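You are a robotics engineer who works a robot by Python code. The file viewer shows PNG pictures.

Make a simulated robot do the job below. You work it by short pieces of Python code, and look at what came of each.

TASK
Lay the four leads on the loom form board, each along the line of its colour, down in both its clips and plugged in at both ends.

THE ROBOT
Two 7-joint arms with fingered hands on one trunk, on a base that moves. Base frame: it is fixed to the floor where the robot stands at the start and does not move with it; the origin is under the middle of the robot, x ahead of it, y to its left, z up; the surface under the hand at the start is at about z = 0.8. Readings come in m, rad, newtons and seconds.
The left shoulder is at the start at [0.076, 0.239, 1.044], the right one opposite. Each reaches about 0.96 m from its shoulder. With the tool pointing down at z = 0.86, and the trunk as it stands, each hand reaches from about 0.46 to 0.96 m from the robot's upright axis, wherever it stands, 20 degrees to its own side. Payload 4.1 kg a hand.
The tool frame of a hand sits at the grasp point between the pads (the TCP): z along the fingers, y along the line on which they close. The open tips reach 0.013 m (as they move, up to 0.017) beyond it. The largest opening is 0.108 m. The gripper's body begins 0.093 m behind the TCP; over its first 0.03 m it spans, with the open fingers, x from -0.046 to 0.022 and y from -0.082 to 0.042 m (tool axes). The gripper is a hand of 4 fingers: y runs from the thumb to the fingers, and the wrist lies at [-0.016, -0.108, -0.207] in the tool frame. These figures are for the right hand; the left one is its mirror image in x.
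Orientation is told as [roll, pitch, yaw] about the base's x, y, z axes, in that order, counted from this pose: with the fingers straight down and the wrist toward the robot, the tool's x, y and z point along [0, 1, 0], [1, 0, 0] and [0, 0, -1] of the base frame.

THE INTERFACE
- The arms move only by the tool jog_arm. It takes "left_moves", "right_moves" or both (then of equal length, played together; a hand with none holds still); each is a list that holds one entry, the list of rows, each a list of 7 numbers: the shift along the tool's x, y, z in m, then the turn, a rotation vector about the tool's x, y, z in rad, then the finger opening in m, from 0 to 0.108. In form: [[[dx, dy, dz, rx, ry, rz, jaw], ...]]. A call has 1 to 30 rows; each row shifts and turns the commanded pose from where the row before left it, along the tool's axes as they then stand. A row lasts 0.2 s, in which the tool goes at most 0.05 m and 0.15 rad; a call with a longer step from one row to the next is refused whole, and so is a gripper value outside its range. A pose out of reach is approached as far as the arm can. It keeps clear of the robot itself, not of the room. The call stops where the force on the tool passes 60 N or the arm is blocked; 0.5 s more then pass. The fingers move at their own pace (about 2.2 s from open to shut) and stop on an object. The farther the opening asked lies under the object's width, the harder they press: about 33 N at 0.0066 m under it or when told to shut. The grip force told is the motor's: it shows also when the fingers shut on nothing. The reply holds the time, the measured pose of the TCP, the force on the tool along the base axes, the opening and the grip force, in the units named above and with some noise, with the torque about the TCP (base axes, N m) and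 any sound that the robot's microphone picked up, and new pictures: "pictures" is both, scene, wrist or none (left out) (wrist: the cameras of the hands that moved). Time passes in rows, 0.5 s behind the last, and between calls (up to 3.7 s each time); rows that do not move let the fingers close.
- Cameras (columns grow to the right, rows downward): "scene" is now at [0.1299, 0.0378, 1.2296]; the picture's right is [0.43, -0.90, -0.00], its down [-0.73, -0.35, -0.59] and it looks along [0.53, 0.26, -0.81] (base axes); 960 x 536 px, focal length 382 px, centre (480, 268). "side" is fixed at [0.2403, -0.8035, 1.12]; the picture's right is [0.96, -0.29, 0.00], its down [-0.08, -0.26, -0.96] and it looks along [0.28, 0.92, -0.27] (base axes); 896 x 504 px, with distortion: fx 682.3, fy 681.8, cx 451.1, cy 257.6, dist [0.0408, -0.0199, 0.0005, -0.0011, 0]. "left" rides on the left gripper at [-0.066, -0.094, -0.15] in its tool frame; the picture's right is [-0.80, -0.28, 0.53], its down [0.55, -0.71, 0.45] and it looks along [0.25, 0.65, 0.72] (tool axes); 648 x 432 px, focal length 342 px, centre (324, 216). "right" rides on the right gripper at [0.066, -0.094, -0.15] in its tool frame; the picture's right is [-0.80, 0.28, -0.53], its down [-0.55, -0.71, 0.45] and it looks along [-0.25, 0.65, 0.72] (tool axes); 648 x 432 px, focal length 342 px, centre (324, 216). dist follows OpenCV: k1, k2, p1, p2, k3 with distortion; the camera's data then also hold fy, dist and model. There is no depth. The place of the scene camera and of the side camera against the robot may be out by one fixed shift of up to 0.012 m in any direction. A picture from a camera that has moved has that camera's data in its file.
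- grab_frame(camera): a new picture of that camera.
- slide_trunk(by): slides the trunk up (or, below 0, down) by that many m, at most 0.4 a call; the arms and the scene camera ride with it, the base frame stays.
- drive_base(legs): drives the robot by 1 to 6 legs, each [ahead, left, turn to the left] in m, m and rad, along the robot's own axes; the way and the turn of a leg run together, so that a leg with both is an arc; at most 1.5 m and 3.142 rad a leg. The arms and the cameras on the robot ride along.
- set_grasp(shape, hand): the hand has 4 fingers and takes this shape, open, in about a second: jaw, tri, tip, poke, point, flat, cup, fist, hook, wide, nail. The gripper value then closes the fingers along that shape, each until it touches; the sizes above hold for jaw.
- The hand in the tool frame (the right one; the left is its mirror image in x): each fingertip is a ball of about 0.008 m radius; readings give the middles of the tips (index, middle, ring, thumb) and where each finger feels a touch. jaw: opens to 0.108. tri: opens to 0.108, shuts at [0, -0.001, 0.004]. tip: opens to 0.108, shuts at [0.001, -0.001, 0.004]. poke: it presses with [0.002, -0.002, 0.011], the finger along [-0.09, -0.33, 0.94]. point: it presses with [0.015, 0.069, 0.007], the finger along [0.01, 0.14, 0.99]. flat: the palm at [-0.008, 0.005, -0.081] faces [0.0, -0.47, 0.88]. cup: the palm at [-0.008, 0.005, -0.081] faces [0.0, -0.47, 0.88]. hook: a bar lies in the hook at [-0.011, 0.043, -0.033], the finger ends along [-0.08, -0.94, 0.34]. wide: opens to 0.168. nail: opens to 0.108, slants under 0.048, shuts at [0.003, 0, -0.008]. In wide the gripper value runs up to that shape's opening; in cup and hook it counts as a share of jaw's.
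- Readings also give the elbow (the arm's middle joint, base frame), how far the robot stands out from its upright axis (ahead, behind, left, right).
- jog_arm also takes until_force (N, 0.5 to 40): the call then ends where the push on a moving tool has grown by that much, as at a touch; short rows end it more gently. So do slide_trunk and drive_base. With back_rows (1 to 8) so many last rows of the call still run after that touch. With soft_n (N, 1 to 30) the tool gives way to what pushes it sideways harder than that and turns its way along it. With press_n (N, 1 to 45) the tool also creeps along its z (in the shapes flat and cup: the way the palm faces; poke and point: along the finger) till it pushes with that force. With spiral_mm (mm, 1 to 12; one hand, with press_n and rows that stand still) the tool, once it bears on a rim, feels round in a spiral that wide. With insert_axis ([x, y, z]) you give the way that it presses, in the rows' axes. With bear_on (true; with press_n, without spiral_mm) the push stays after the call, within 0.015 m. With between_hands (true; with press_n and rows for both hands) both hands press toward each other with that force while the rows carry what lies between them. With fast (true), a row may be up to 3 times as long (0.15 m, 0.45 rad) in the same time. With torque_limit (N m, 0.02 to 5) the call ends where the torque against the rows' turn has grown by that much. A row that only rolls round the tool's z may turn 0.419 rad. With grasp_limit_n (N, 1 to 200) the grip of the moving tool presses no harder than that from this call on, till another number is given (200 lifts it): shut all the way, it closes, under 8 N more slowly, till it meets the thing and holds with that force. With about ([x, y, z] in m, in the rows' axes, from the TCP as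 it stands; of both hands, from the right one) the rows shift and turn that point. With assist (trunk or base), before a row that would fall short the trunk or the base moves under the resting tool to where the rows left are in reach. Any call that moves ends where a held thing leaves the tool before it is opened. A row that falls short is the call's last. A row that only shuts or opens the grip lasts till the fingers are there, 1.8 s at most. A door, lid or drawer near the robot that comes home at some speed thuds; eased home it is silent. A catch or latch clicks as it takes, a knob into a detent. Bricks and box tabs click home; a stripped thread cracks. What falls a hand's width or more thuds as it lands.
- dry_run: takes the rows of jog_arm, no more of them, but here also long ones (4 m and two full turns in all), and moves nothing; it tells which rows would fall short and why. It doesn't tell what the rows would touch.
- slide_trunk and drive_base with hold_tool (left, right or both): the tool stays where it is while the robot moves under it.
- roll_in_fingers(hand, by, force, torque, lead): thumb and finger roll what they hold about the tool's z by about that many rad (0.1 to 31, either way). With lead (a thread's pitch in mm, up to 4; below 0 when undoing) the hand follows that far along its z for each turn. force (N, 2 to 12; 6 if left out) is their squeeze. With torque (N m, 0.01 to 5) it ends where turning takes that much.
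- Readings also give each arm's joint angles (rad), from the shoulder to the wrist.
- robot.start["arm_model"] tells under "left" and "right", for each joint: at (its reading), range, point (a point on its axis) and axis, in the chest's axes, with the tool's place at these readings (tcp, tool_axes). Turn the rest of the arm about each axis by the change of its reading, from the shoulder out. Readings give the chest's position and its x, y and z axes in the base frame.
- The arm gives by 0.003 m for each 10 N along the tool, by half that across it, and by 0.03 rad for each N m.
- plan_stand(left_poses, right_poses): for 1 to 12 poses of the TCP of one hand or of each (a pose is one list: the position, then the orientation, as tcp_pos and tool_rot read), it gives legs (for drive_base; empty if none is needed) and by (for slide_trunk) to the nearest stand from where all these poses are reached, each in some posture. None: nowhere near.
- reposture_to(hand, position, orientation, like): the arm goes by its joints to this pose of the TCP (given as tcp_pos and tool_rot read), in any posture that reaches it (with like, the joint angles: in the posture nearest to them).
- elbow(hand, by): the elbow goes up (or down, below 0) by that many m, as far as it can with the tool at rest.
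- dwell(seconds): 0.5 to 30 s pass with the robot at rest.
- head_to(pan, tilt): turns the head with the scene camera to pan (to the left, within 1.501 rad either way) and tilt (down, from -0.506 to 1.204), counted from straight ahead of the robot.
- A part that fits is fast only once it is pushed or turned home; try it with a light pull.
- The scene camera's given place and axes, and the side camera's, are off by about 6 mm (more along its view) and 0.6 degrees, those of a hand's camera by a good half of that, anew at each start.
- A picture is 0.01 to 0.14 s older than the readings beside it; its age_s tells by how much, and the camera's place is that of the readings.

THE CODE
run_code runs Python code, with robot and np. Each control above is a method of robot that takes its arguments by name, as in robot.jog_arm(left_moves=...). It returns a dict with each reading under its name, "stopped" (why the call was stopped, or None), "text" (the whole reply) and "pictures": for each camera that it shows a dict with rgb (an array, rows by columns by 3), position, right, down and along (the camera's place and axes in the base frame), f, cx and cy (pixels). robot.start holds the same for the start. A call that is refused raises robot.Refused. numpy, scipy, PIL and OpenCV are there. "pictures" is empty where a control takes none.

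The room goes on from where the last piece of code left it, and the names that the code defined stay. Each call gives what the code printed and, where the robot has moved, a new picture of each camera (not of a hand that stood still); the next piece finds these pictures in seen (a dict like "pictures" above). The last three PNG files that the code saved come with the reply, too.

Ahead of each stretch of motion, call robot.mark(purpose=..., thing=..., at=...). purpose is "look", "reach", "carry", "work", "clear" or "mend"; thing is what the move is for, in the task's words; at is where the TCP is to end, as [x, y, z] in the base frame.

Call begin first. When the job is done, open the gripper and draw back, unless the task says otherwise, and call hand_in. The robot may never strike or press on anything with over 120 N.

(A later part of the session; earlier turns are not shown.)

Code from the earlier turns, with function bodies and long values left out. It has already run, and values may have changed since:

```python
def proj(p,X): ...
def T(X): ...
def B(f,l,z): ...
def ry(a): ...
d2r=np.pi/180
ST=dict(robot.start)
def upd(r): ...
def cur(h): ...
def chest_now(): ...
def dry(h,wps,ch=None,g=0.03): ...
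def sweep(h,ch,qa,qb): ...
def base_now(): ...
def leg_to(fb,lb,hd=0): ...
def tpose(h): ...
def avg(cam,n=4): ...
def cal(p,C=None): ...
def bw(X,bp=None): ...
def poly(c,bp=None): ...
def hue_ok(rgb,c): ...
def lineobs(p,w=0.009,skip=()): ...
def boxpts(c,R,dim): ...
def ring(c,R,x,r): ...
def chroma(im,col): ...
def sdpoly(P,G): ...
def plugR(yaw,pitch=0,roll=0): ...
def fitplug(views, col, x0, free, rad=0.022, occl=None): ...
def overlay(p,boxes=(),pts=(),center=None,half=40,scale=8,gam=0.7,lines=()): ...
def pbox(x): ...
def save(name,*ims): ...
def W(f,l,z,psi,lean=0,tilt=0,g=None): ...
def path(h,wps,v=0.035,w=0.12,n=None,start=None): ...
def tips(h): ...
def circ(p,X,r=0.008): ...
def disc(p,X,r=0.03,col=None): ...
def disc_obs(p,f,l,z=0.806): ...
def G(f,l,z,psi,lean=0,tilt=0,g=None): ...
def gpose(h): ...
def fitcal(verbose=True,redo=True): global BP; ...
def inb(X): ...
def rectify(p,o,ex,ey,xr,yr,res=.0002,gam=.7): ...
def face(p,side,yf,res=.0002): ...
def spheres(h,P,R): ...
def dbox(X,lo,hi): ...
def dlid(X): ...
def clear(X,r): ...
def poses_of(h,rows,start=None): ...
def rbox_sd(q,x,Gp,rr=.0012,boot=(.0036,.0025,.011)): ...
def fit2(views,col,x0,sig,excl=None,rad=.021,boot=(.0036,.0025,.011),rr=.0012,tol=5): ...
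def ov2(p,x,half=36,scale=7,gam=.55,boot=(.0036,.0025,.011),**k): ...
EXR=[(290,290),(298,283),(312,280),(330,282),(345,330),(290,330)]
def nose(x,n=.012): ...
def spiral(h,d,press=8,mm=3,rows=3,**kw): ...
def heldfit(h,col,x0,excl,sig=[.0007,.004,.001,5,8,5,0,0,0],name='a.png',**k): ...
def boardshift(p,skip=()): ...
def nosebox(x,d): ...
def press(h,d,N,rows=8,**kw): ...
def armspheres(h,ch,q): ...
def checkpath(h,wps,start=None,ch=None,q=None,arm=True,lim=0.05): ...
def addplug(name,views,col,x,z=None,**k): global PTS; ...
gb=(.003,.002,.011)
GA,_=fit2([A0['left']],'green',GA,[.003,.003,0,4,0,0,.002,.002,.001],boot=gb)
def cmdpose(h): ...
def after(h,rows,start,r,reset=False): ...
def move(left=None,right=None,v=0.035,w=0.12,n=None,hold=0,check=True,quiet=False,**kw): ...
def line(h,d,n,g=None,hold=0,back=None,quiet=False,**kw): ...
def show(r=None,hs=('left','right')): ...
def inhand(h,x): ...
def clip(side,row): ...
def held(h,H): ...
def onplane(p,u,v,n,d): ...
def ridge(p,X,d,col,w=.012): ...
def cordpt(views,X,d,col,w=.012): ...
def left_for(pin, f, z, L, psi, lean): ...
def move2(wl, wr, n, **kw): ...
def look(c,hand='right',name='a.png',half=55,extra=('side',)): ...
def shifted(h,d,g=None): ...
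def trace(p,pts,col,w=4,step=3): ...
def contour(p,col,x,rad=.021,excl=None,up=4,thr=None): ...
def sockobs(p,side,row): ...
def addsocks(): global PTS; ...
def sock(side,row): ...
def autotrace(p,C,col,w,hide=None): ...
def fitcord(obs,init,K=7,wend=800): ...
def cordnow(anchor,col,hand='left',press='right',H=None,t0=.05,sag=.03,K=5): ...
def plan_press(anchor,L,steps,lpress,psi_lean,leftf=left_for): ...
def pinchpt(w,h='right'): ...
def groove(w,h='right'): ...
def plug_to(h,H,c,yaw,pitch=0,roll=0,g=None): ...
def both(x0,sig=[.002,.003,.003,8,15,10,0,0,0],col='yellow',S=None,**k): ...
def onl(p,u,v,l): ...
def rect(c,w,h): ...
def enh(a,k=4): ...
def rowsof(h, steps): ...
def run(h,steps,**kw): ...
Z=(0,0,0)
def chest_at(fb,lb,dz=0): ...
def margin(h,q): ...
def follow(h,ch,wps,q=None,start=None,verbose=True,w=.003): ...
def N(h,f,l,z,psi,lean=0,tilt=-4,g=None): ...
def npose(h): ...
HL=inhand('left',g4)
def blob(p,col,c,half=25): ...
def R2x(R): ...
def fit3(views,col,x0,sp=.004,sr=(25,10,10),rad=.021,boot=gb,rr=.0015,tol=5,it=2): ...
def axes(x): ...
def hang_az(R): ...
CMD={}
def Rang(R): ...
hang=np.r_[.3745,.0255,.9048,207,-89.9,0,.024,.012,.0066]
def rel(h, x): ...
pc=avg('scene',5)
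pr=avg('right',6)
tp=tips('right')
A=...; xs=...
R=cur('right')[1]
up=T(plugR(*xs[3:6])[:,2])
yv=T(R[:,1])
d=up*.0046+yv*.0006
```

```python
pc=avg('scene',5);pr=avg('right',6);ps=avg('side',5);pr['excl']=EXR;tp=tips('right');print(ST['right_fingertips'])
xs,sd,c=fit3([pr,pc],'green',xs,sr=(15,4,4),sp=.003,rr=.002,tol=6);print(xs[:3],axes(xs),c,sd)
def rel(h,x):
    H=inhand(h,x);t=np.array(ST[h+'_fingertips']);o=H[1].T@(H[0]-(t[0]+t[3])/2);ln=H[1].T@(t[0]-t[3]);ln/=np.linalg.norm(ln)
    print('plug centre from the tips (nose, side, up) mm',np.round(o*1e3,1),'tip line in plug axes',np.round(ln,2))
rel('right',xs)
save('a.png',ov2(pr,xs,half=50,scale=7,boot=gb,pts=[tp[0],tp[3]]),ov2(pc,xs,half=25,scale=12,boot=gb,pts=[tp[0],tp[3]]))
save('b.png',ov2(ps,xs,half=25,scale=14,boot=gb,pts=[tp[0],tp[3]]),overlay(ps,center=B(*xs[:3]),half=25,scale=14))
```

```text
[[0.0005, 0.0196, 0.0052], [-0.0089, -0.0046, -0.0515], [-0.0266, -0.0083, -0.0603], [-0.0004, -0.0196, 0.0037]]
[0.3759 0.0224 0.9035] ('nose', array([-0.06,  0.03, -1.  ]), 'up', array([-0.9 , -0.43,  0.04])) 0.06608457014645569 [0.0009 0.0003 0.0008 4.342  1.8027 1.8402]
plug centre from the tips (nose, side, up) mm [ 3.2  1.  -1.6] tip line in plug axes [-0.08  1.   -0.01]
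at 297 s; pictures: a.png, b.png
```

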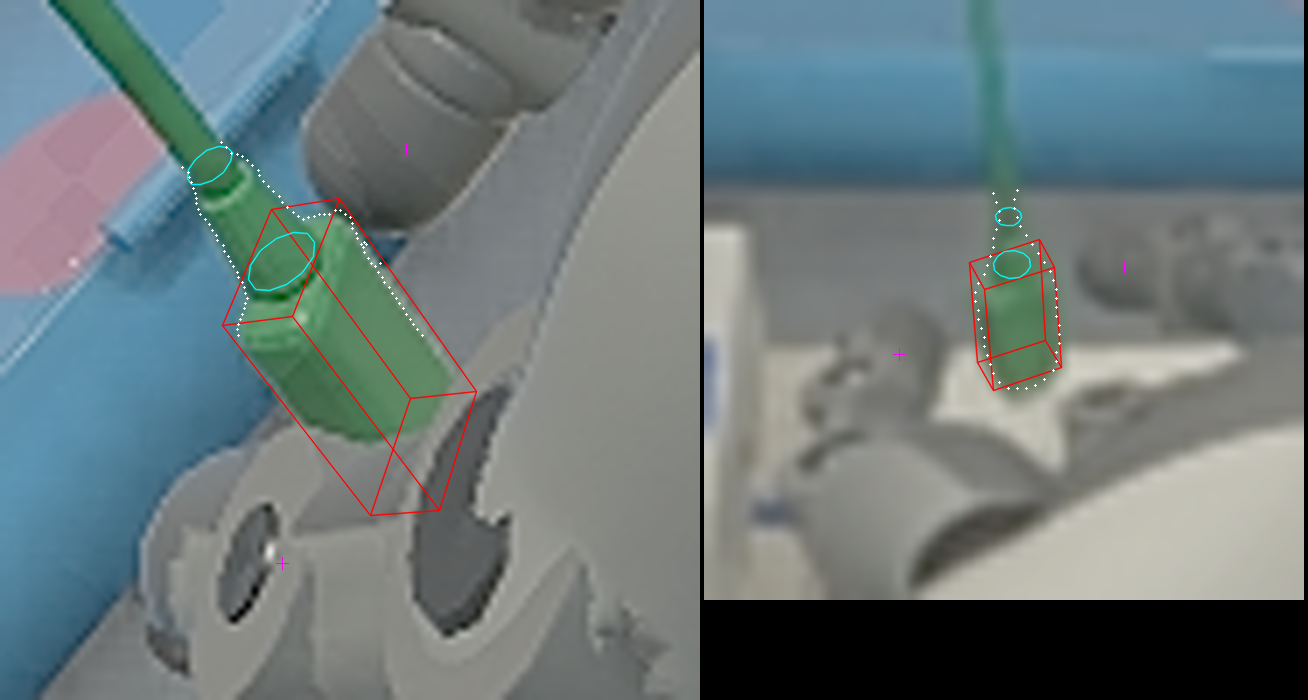

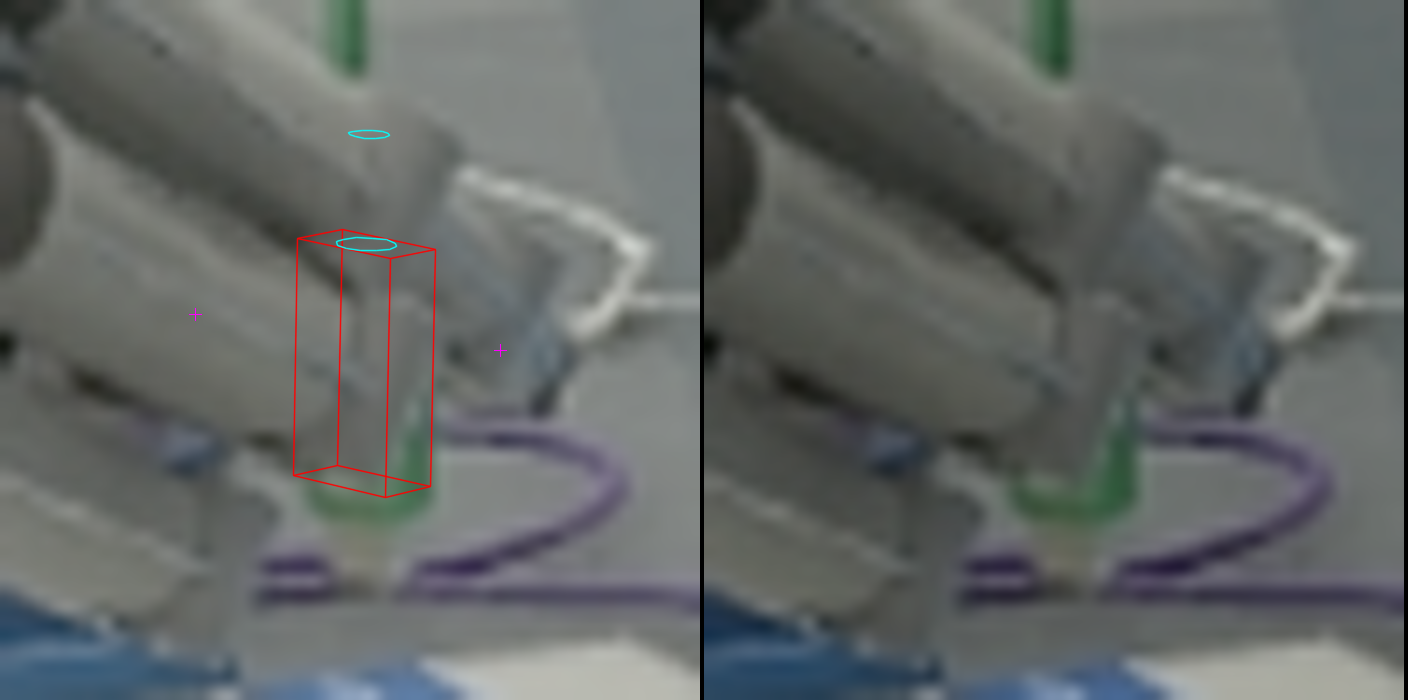

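```python
d=-up*.0005+yv*.0008
r=run('right',[(d,.017),(Z,.005),(Z,.005),(Z,.005)],grasp_limit_n=6)
print(ST['right_fingertips'],r.get('right_touch'))
pc=avg('scene',4);pr=avg('right',6);ps=avg('side',4);pr['excl']=EXR;tp=tips('right')
x_,sd,c=fit3([pr,pc],'green',xs,sr=(15,4,4),sp=.003,rr=.002,tol=6);print(x_[:3],axes(x_),c,sd);rel('right',x_)
save('a.png',ov2(pr,x_,half=50,scale=7,boot=gb,pts=[tp[0],tp[3]]),ov2(pc,x_,half=25,scale=12,boot=gb,pts=[tp[0],tp[3]]))
save('b.png',overlay(pr,center=B(*xs[:3]),half=36,scale=11,gam=.8),ov2(ps,x_,half=25,scale=14,boot=gb))
```

```text
{'left_touch': [[0.0003, 0.0081, -0.0049], None, None, [0.0029, -0.007, -0.0013]], 'right_touch': [[0.0011, 0.0063, 0.0045], None, None, [0.0008, -0.0071, 0.003]]}
right G [0.3749 0.0215 0.9065] [-63.   62.2  -0.3] F [-0.  -0.1  0.2] w 0.0085 gf 5.4 q [ 0.36 -0.02 -1.07  1.41 -0.9  -1.48  2.77] elb [-0.01 -0.25  0.96]
[[0.002, 0.0104, 0.0036], [-0.009, -0.0041, -0.0603], [-0.027, -0.0073, -0.0685], [0.0008, -0.0143, 0.0032]] [[0.0011, 0.0063, 0.0045], None, None, [0.0008, -0.0071, 0.003]]
[0.3765 0.0232 0.9029] ('nose', array([-0.06, -0.02, -1.  ]), 'up', array([-0.88, -0.46,  0.06])) 0.05411245653926957 [0.0009 0.0004 0.0008 5.6444 1.9401 1.7236]
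plug centre from the tips (nose, side, up) mm [ 4.9  1.4 -2.3] tip line in plug axes [-0.08  1.    0.04]
at 298 s; pictures: scene, right, side, a.png, b.png
```

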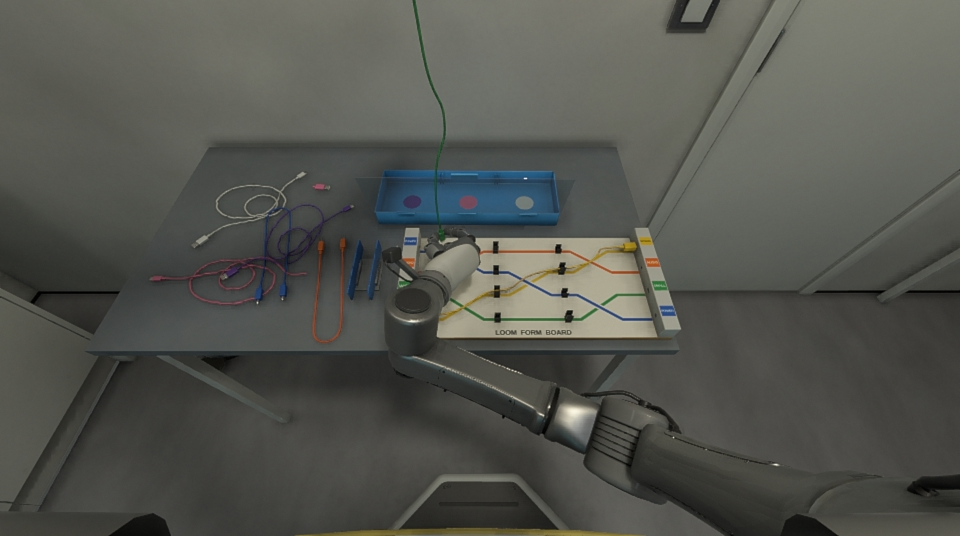

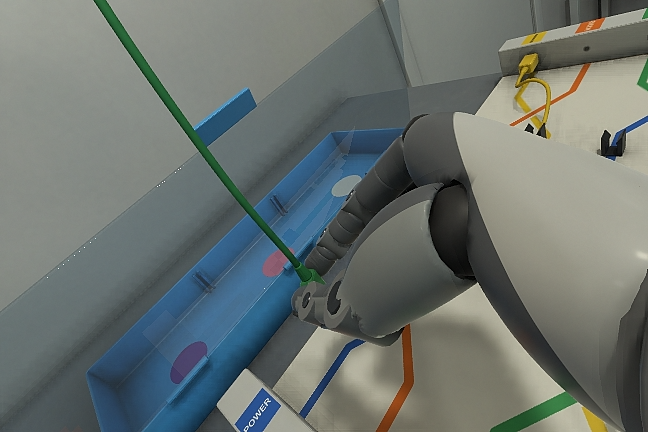

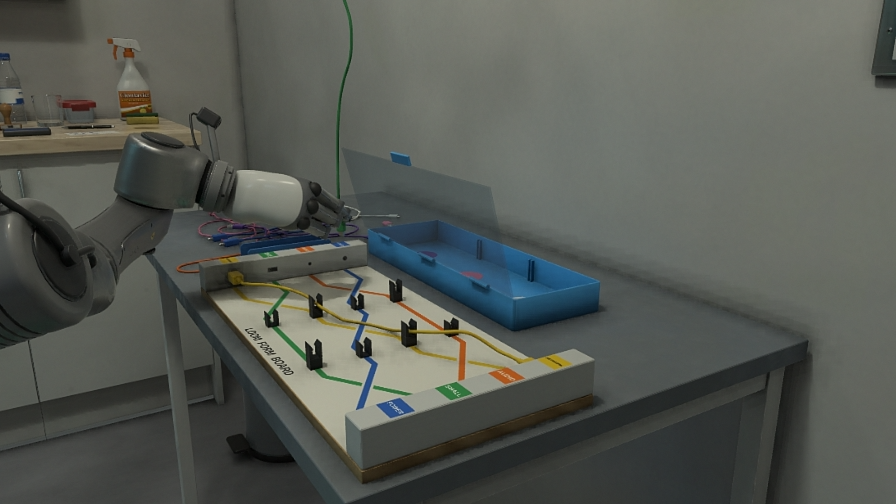

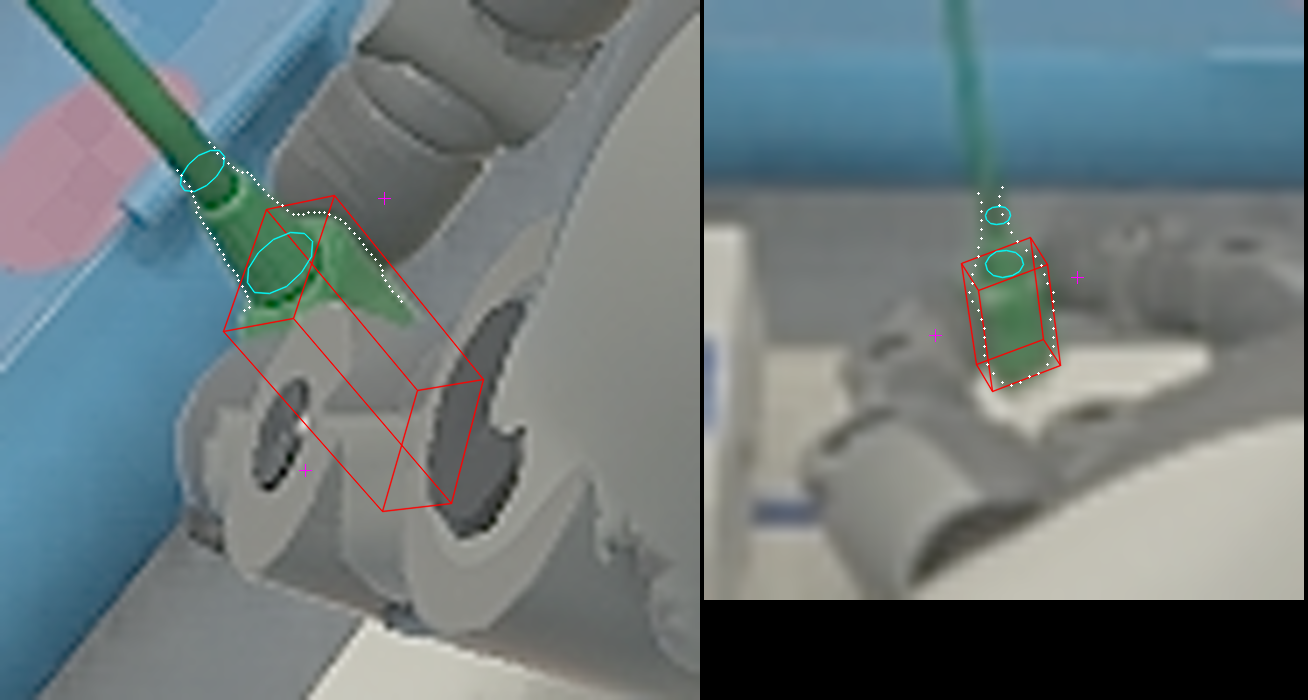

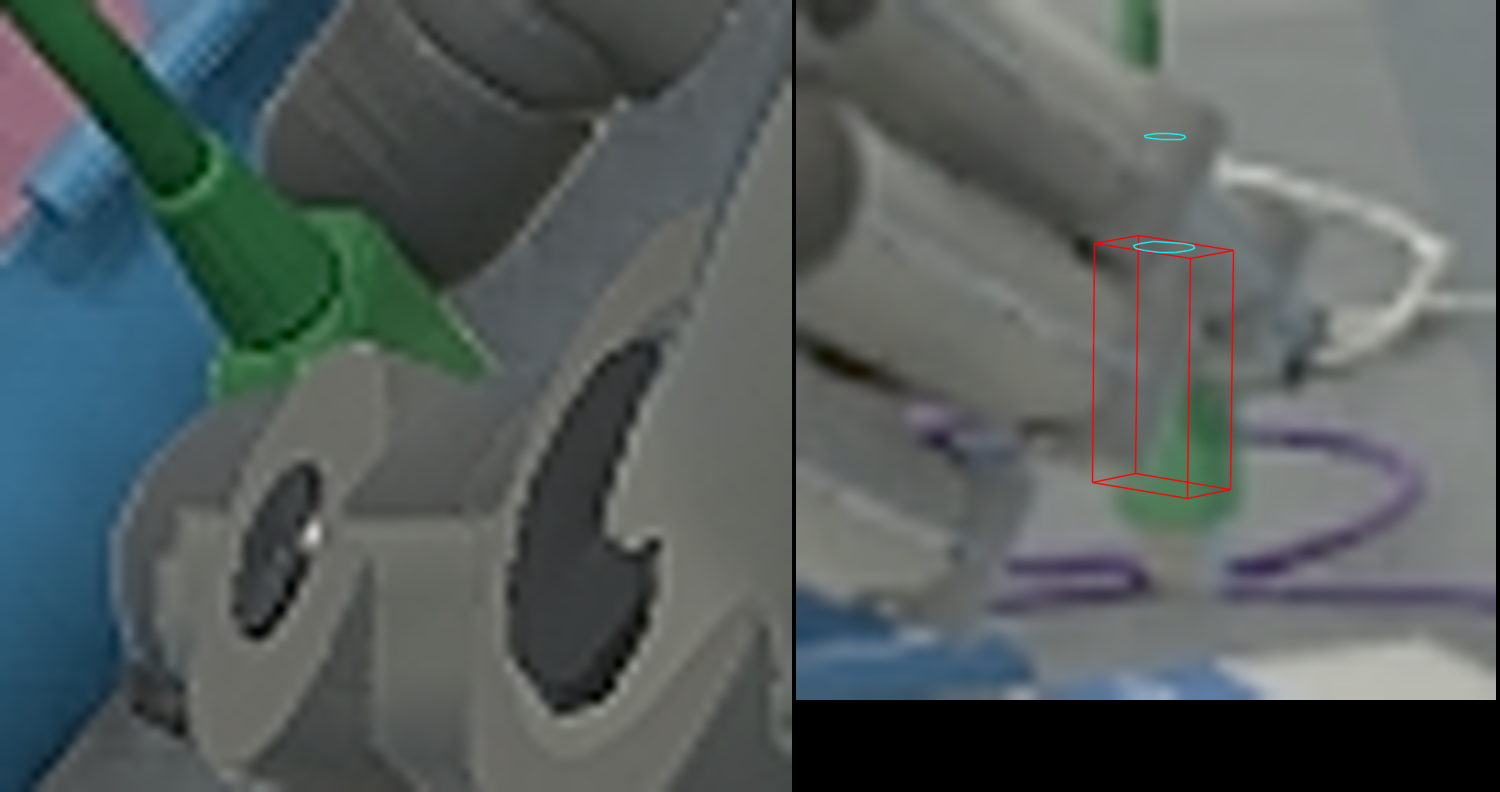

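```python
xs=x_.copy();xs[2]-=.001;HR=inhand('right',xs)
pl=avg('left',5);pl['excl']=[(292,284),(306,284),(322,280),(336,286),(340,300),(345,330),(292,330)]
P,R=cur('left');Rp=R@HL[1]@ry(-25*d2r);xg=np.r_[T(P+R@np.array([-.001,0,.001])),R2x(Rp),GA[6:]]
xg,sd,c=fit3([pl],'green',xg,sp=[.003,.003,.003],sr=(8,20,8),tol=8,it=3);print(xg,sd,c);rel('left',xg);HLn=inhand('left',xg);print(HLn)
w=plug_to('left',HLn,(.295,.04,.83),90);print('level needs',Rang(w[1]))
save('a.png',ov2(pl,xg,half=45,scale=9,gam=.5,boot=gb))
def camat(h,w):
    p=avg(h,1) if h not in CAMC else CAMC[h][0]
    if h not in CAMC:
        P,R=cur(h);q=cal(p);CAMC[h]=(p,R.T@(q['position']-P),R.T@np.array([q['right'],q['down'],q['along']]).T)
    _,o,M=CAMC[h];q=dict(p);q['position']=w[0]+w[1]@o;q['right'],q['down'],q['along']=(w[1]@M).T;return q
CAMC={}
S=sock(1,1)
for pose in[(.24,-.2,.96,40,-25),(.24,-.2,.96,60,-25),(.22,-.17,.94,50,-15),(.22,-.17,.94,65,-15),(.2,-.14,.92,45,-10),(.26,-.2,.93,75,-20)]:
    q=camat('right',G(*pose));print(pose,np.round(proj(q,B(*S))),np.round(T(q['position']),2),round(np.linalg.norm(q['position']-B(*S)),3))
```

```text
[ 0.3966  0.0361  1.3806 48.4704 68.9084 10.3015  0.0249  0.0153  0.0081] [0.0025 0.0006 0.0011 4.313  2.5095 1.889 ] 0.03374192699065795
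plug centre from the tips (nose, side, up) mm [ -4.1  -3.1 -10.1] tip line in plug axes [-0.03 -0.98  0.19]
(array([-0.0006,  0.0007,  0.0026]), array([[ 0.8928, -0.0633, -0.4459],
       [ 0.0412, -0.9744,  0.221 ],
       [-0.4485, -0.2157, -0.8674]]))
level needs [  0.6 -26.9   9.2]
(0.24, -0.2, 0.96, 40, -25) [165.  -9.] [ 0.08 -0.18  1.06] 0.407
(0.24, -0.2, 0.96, 60, -25) [243.  60.] [ 0.08 -0.23  1.06] 0.443
(0.22, -0.17, 0.94, 50, -15) [240.  77.] [ 0.07 -0.19  1.06] 0.417
(0.22, -0.17, 0.94, 65, -15) [285. 115.] [ 0.08 -0.22  1.06] 0.437
(0.2, -0.14, 0.92, 45, -10) [256.  94.] [ 0.06 -0.15  1.05] 0.396
(0.26, -0.2, 0.93, 75, -20) [293.  95.] [ 0.13 -0.27  1.04] 0.446
at 298 s; pictures: a.png
```

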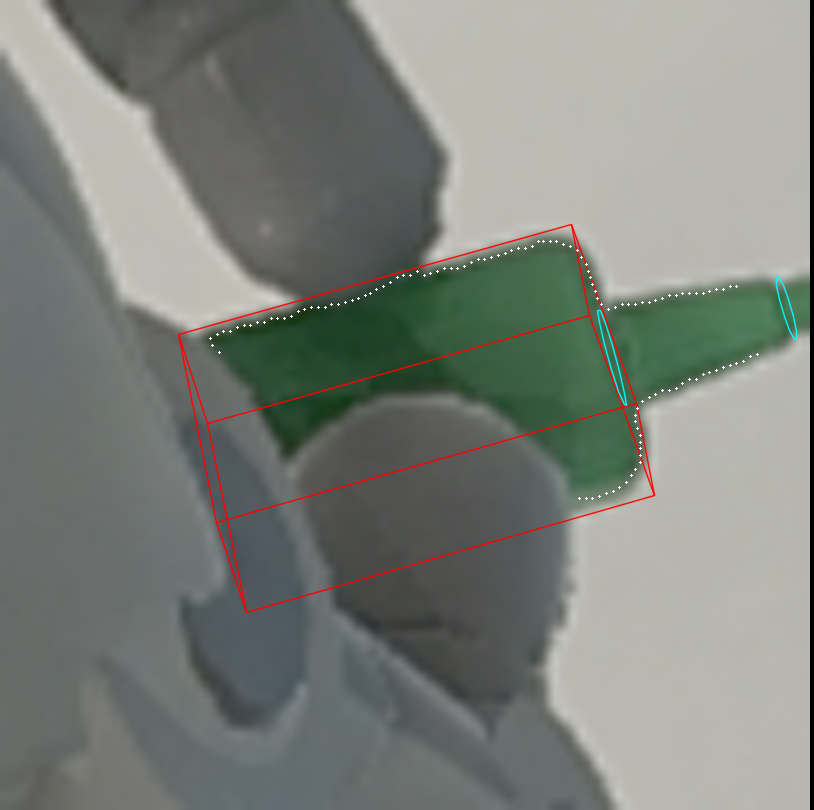

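```python
wl=[N('left',.385,.04,1.28,-38,40,0),N('left',.35,.045,1.09,-22,27,-2),N('left',.32,.045,.92,-3,12,-4),N('left',.315,.045,.852,0,10,-4)]
wr=[G(.315,-.095,.93,-48,48),G(.225,-.275,.94,-10,8),G(.17,-.33,.91,15,-20),G(.15,-.36,.89,22,-25)]
follow('left',chest_now(),wl);follow('right',chest_now(),wr)
robot.mark(purpose='carry',thing='green lead, wide plug to the left socket',at=[float(v) for v in wl[-1][0]])
r=move2(wl,wr,[7,9,8,4],hold=2)
print(npose('left'))
pl=avg('left',4);pr=avg('right',4)
save('a.png',overlay(pl,center=cur('left')[0],half=50,scale=8,gam=.6),overlay(pr,center=cur('right')[0],half=50,scale=8,gam=.6))
```

```text
[0.389 0.045 1.275] err 0.0000 marg 0.23 q [ 2.32  0.91 -2.17  2.28  0.84 -1.    1.23] elb [0.11 0.31 1.61] {}
[0.352 0.049 1.084] err 0.0000 marg 0.20 q [ 1.95  0.75 -2.19  2.3   0.65 -1.2   1.72] elb [0.2  0.28 1.49] {}
[0.32  0.048 0.913] err 0.0000 marg 0.24 q [ 1.55  0.64 -2.18  2.13  0.5  -1.27  2.14] elb [0.23 0.29 1.34] {}
[0.315 0.048 0.845] err 0.0000 marg 0.37 q [ 1.41  0.58 -2.2   2.    0.41 -1.25  2.22] elb [0.23 0.28 1.28] {'Lblk': 0.023}
[ 0.313 -0.097  0.933] err 0.0000 marg 0.37 q [ 0.25  0.36 -1.05  2.   -0.6  -1.49  2.3 ] elb [-0.04 -0.39  0.96] {}
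[ 0.225 -0.275  0.944] err 0.0000 marg 0.03 q [ 0.33  1.07 -1.07  2.48  0.02 -1.43  1.63] elb [-0.04 -0.6   1.12] {}
[ 0.169 -0.329  0.914] err 0.0005 marg 0.03 q [-0.14  0.78 -0.72  2.48 -0.23 -1.41  0.58] elb [-0.19 -0.54  1.02] {}
[ 0.149 -0.359  0.894] err 0.0000 marg 0.05 q [-0.27  0.9  -0.71  2.45 -0.31 -1.19  0.55] elb [-0.23 -0.57  1.06] {}
{'left_touch': [[0.0017, 0.0091, -0.0019], None, None, [0.0027, -0.0071, -0.0015]], 'right_touch': [[0.001, 0.0073, 0.004], None, None, [0.0001, -0.006, 0.0032]]}
left G [0.3182 0.0511 0.8401] [-0.1 10.  -3.5] F [-0.  -0.3 -0.1] w 0.0098 gf 3.4 q [ 1.42  0.59 -2.2   2.01  0.4  -1.26  2.23] elb [0.23 0.28 1.28]
right G [ 0.1504 -0.3616  0.8911] [ 21.9 -24.8  -0. ] F [-0.   0.2 -0.2] w 0.0095 gf 6.1 q [-0.13  1.1  -0.92  2.46 -0.36 -1.22  0.82] elb [-0.18 -0.62  1.11]
[0.3181 0.0476 0.8514]
at 307 s; pictures: scene, right, left, side, a.png
```

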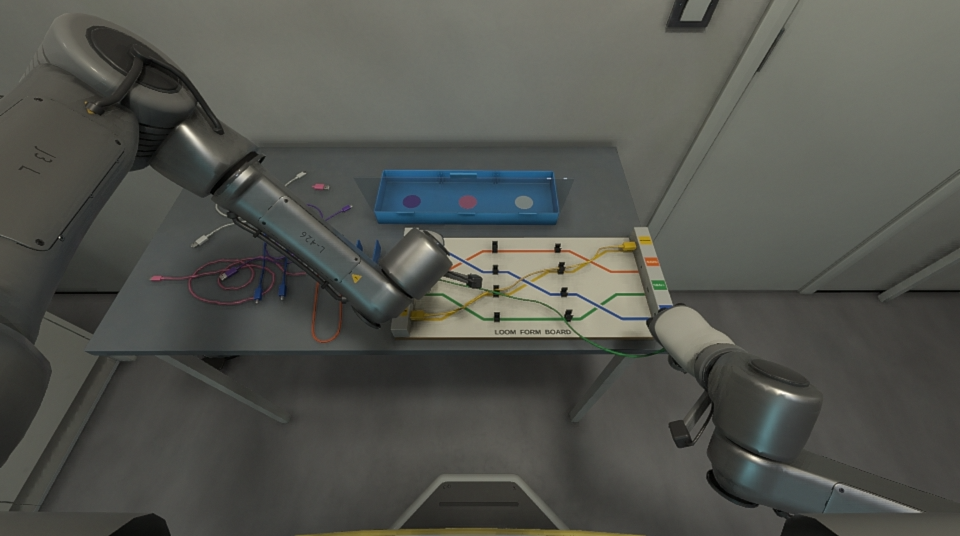

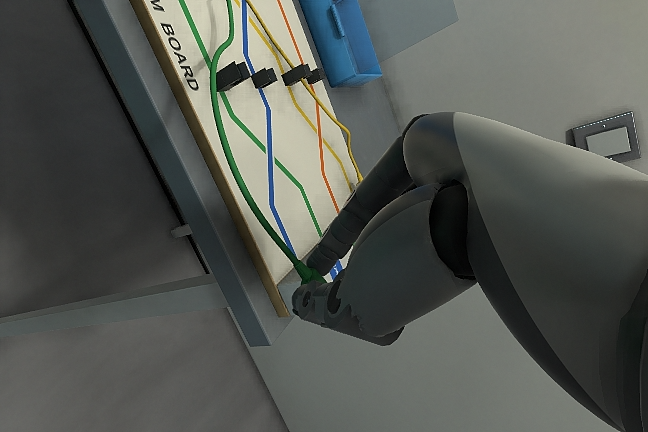

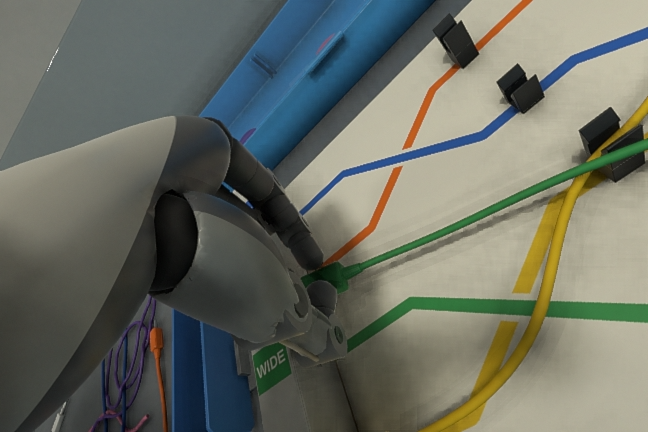

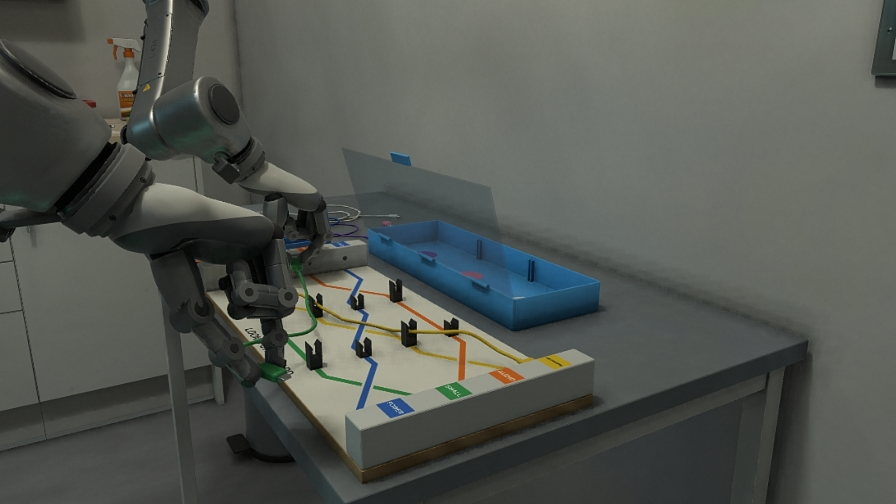

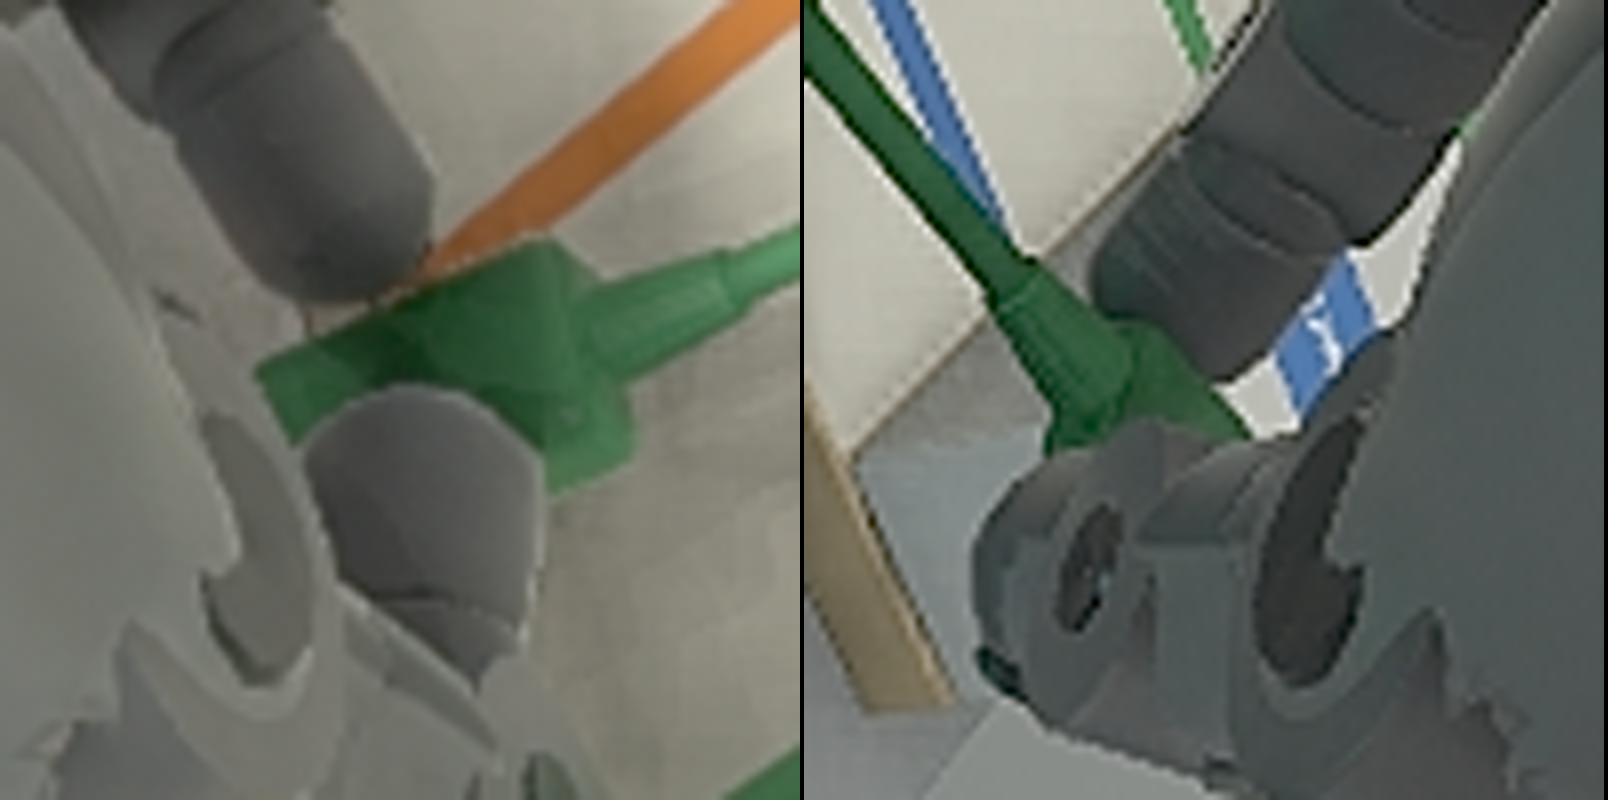

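```python
pl=avg('left',6);ps=avg('side',5);EXN=[(292,284),(306,286),(313,280),(324,279),(335,284),(339,292),(341,330),(292,330)];pl['excl']=EXN
P,R=cur('left');print(ST['left_fingertips'])
xg=np.r_[T(P+R@np.array([-.002,0.0005,.002])),90,5,0,GA[6:]]
xg,sd,c=fit3([pl],'green',xg,sp=[.001,.003,.003],sr=(8,15,8),tol=8,it=3);print(xg,sd,c);rel('left',xg)
save('a.png',ov2(pl,xg,half=45,scale=9,gam=.5,boot=gb),ov2(ps,xg,half=30,scale=13,gam=.5,boot=gb))
```

```text
[[-0.0024, 0.0125, -0.0065], [0.0089, -0.0036, -0.058], [0.0265, -0.0056, -0.0656], [-0.0009, -0.0132, -0.0095]]
[ 0.3187  0.0484  0.8407 91.8227  8.3526  1.1629  0.0249  0.0153  0.0081] [0.0009 0.0008 0.0012 6.82   4.0611 2.6049] 0.16519984954880867
plug centre from the tips (nose, side, up) mm [ -0.7  -1.2 -10.9] tip line in plug axes [-0.1  -0.99 -0.08]
at 307 s; pictures: a.png
```

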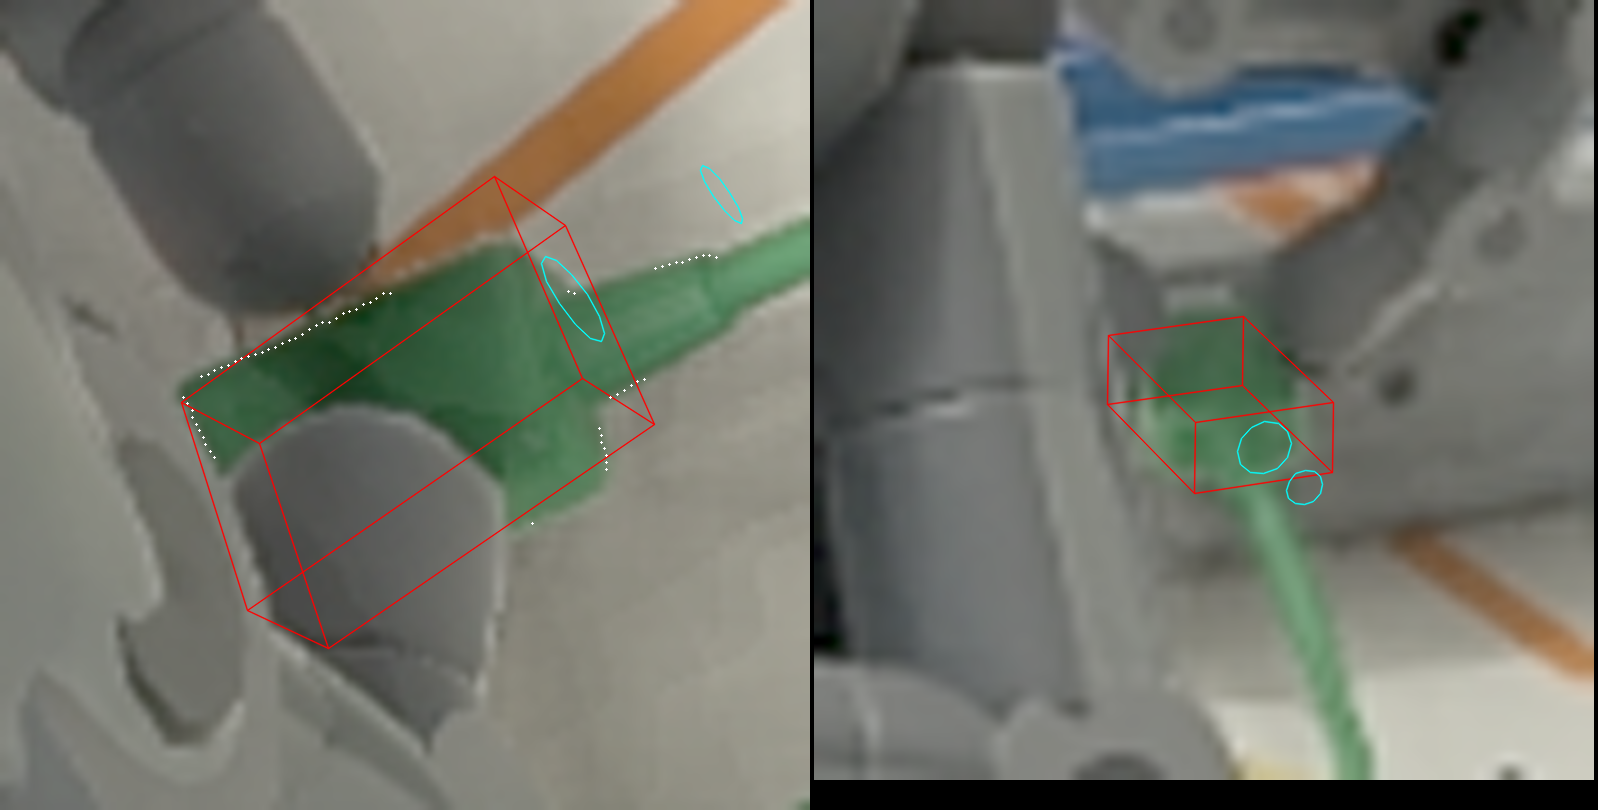

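```python
ps['excl']=None;best=None
for yaw in(70,80,90):
  for pit in(5,18,30):
    x0=np.r_[T(P+R@np.array([-.002,0.0005,.002])),yaw,pit,0,GA[6:]]
    x_,sd,c=fit3([pl],'green',x0,sp=[.001,.003,.003],sr=(10,15,10),tol=10,it=3);n=len(pl['cont']);print(np.round(x_[:6],4),round(c,3),n)
    if best is None or c<best[0]: best=(c,x_,pl['cont'])
xg=best[1];pl['cont']=best[2];rel('left',xg)
save('a.png',ov2(pl,xg,half=45,scale=9,gam=.5,boot=gb),ov2(ps,xg,half=30,scale=13,gam=.5,boot=gb))
```

```text
[ 0.3187  0.0507  0.84   80.428   9.4964  6.7943] 0.063 127
[ 0.3187  0.0507  0.84   80.7438 10.2035  7.4035] 0.064 127
[ 0.3191  0.0502  0.84   75.2132 35.7149 -1.7406] 0.159 75
[ 0.3186  0.0507  0.8401 80.8733 10.4248  7.923 ] 0.058 127
[ 0.3186  0.0507  0.8401 81.1878 11.126   8.4425] 0.059 127
[ 0.3186  0.0507  0.8402 81.7438 12.1619  8.6502] 0.061 126
[ 0.3186  0.0507  0.8402 81.4376 11.4645  8.5474] 0.06 127
[ 0.3186  0.0507  0.8402 81.8909 12.4095  9.0658] 0.057 126
[ 0.3186  0.0507  0.8403 82.3848 13.3627  9.3432] 0.059 125
plug centre from the tips (nose, side, up) mm [  0.8  -2.3 -11.6] tip line in plug axes [ 0.06 -1.    0.02]
at 307 s; pictures: a.png
```

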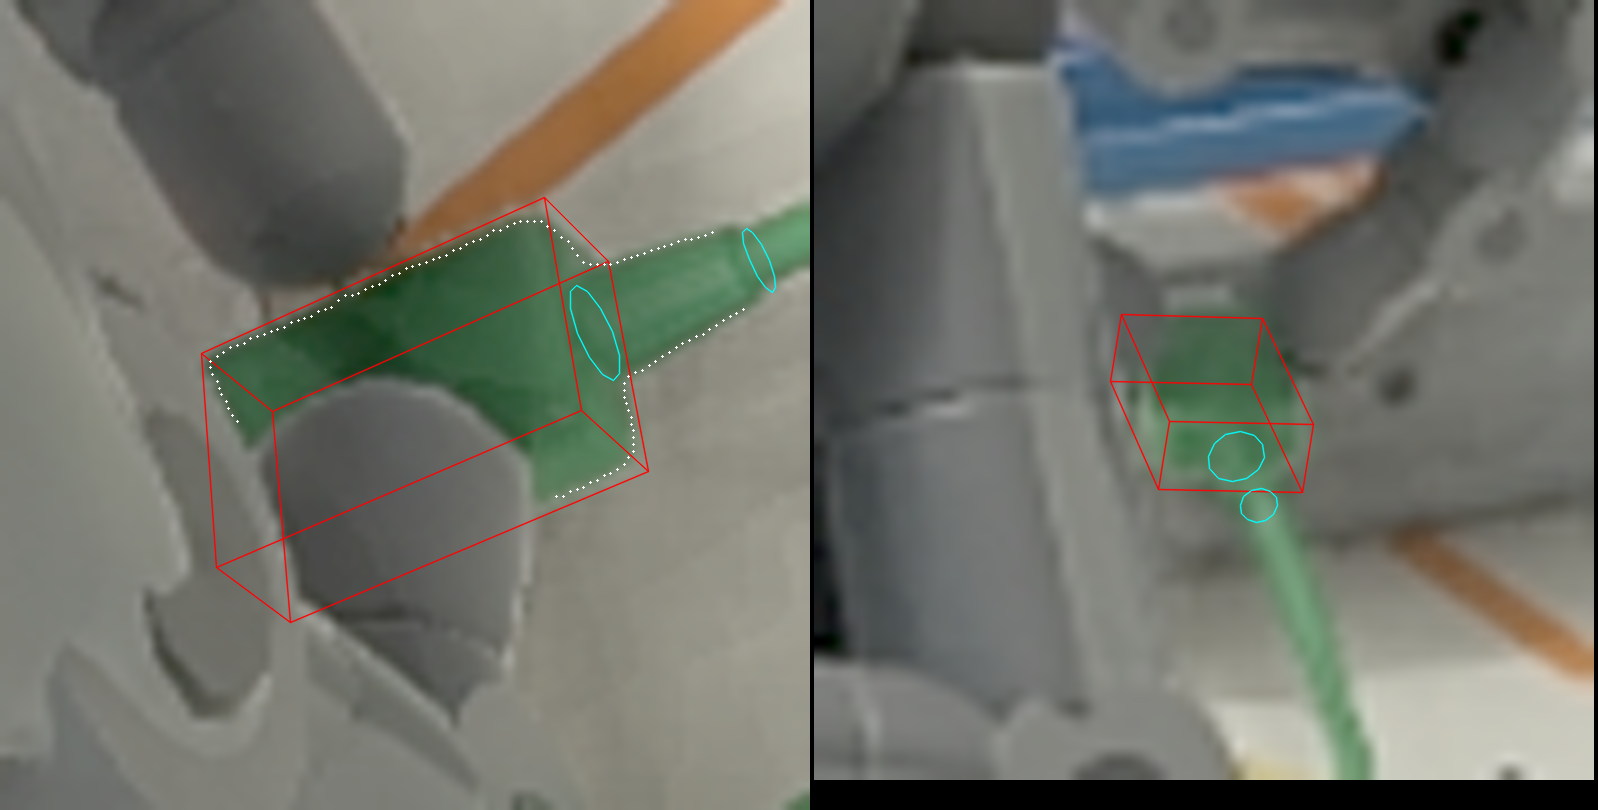

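```python
robot.mark(purpose='mend',thing='green lead, wide plug: seat it afresh in the pinch',at=[float(v) for v in B(.317,.04,.82)])
r=move(left=[N('left',.3175,.041,.838,-3,10),N('left',.3175,.039,.8275,-5,10)],v=.008)
r=run('left',[(Z,.021),(Z,.021)])
r=line('left',(0,0,-.009),5,until_force=2.5)
print(npose('left'),T(tips('left')))
pl=avg('left',5);ps=avg('side',4);tp=tips('left');pl['excl']=[(292,290),(308,298),(316,292),(327,291),(338,296),(343,305),(345,340),(292,340)]
x0=np.r_[.3175,.041,.8165,82,0,0,GA[6:]]
xg,sd,c=fit3([pl],'green',x0,sp=[.003,.003,.001],sr=(4,8,10),tol=10,it=3);print(xg,sd,c);rel('left',xg)
save('a.png',ov2(pl,xg,half=50,scale=8,gam=.5,boot=gb,pts=[tp[0],tp[3]]),ov2(ps,xg,half=30,scale=13,gam=.5,boot=gb))
```

```text
{'left_touch': [[0.001, 0.0088, -0.0015], None, None, [0.0027, -0.0074, -0.0014]], 'right_touch': [[0.0016, 0.0071, 0.0044], None, None, [-0.0003, -0.0057, 0.0026]]}
left G [0.3198 0.0428 0.8177] [-5.1  9.9 -3.8] F [-0.5  0.5 -0.4] w 0.0098 gf 2.5 q [ 1.34  0.58 -2.18  1.94  0.32 -1.21  2.14] elb [0.22 0.29 1.25]
{'right_touch': [[0.0009, 0.0067, 0.0041], None, None, [0.0006, -0.0056, 0.0028]]}
left G [0.3199 0.043  0.818 ] [-5.1  9.9 -3.8] F [-0.1  0.1  0. ] w 0.0204 gf 0.1 q [ 1.34  0.58 -2.18  1.94  0.32 -1.21  2.14] elb [0.22 0.29 1.25]
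STOPPED stopped in row 5 (left hand): the force on the tool changed by as much as was asked; the comman
{'left_touch': [[-0.0054, 0.0154, 0.0008], None, None, None], 'right_touch': [[0.0006, 0.0076, 0.0037], None, None, [-0.0002, -0.0055, 0.0023]]}
left G [0.3198 0.0439 0.8101] [-5.1  9.9 -3.8] F [0.2 0.1 0.7] w 0.0209 gf 0.1 q [ 1.33  0.57 -2.18  1.92  0.31 -1.21  2.14] elb [0.22 0.29 1.24]
[0.3194 0.0404 0.8214] [[0.3373 0.0388 0.8206]
 [0.3152 0.0435 0.8654]
 [0.314  0.0604 0.8775]
 [0.3009 0.0442 0.8219]]
[ 0.3206  0.043   0.8166 78.0974 -8.3689  2.8221  0.0249  0.0153  0.0081] [0.0007 0.0005 0.0009 2.1416 1.258  0.9335] 0.06120079804382644
plug centre from the tips (nose, side, up) mm [ 2.4 -1.4 -4.3] tip line in plug axes [ 0.07 -1.    0.02]
at 313 s; pictures: scene, left, side, a.png
```

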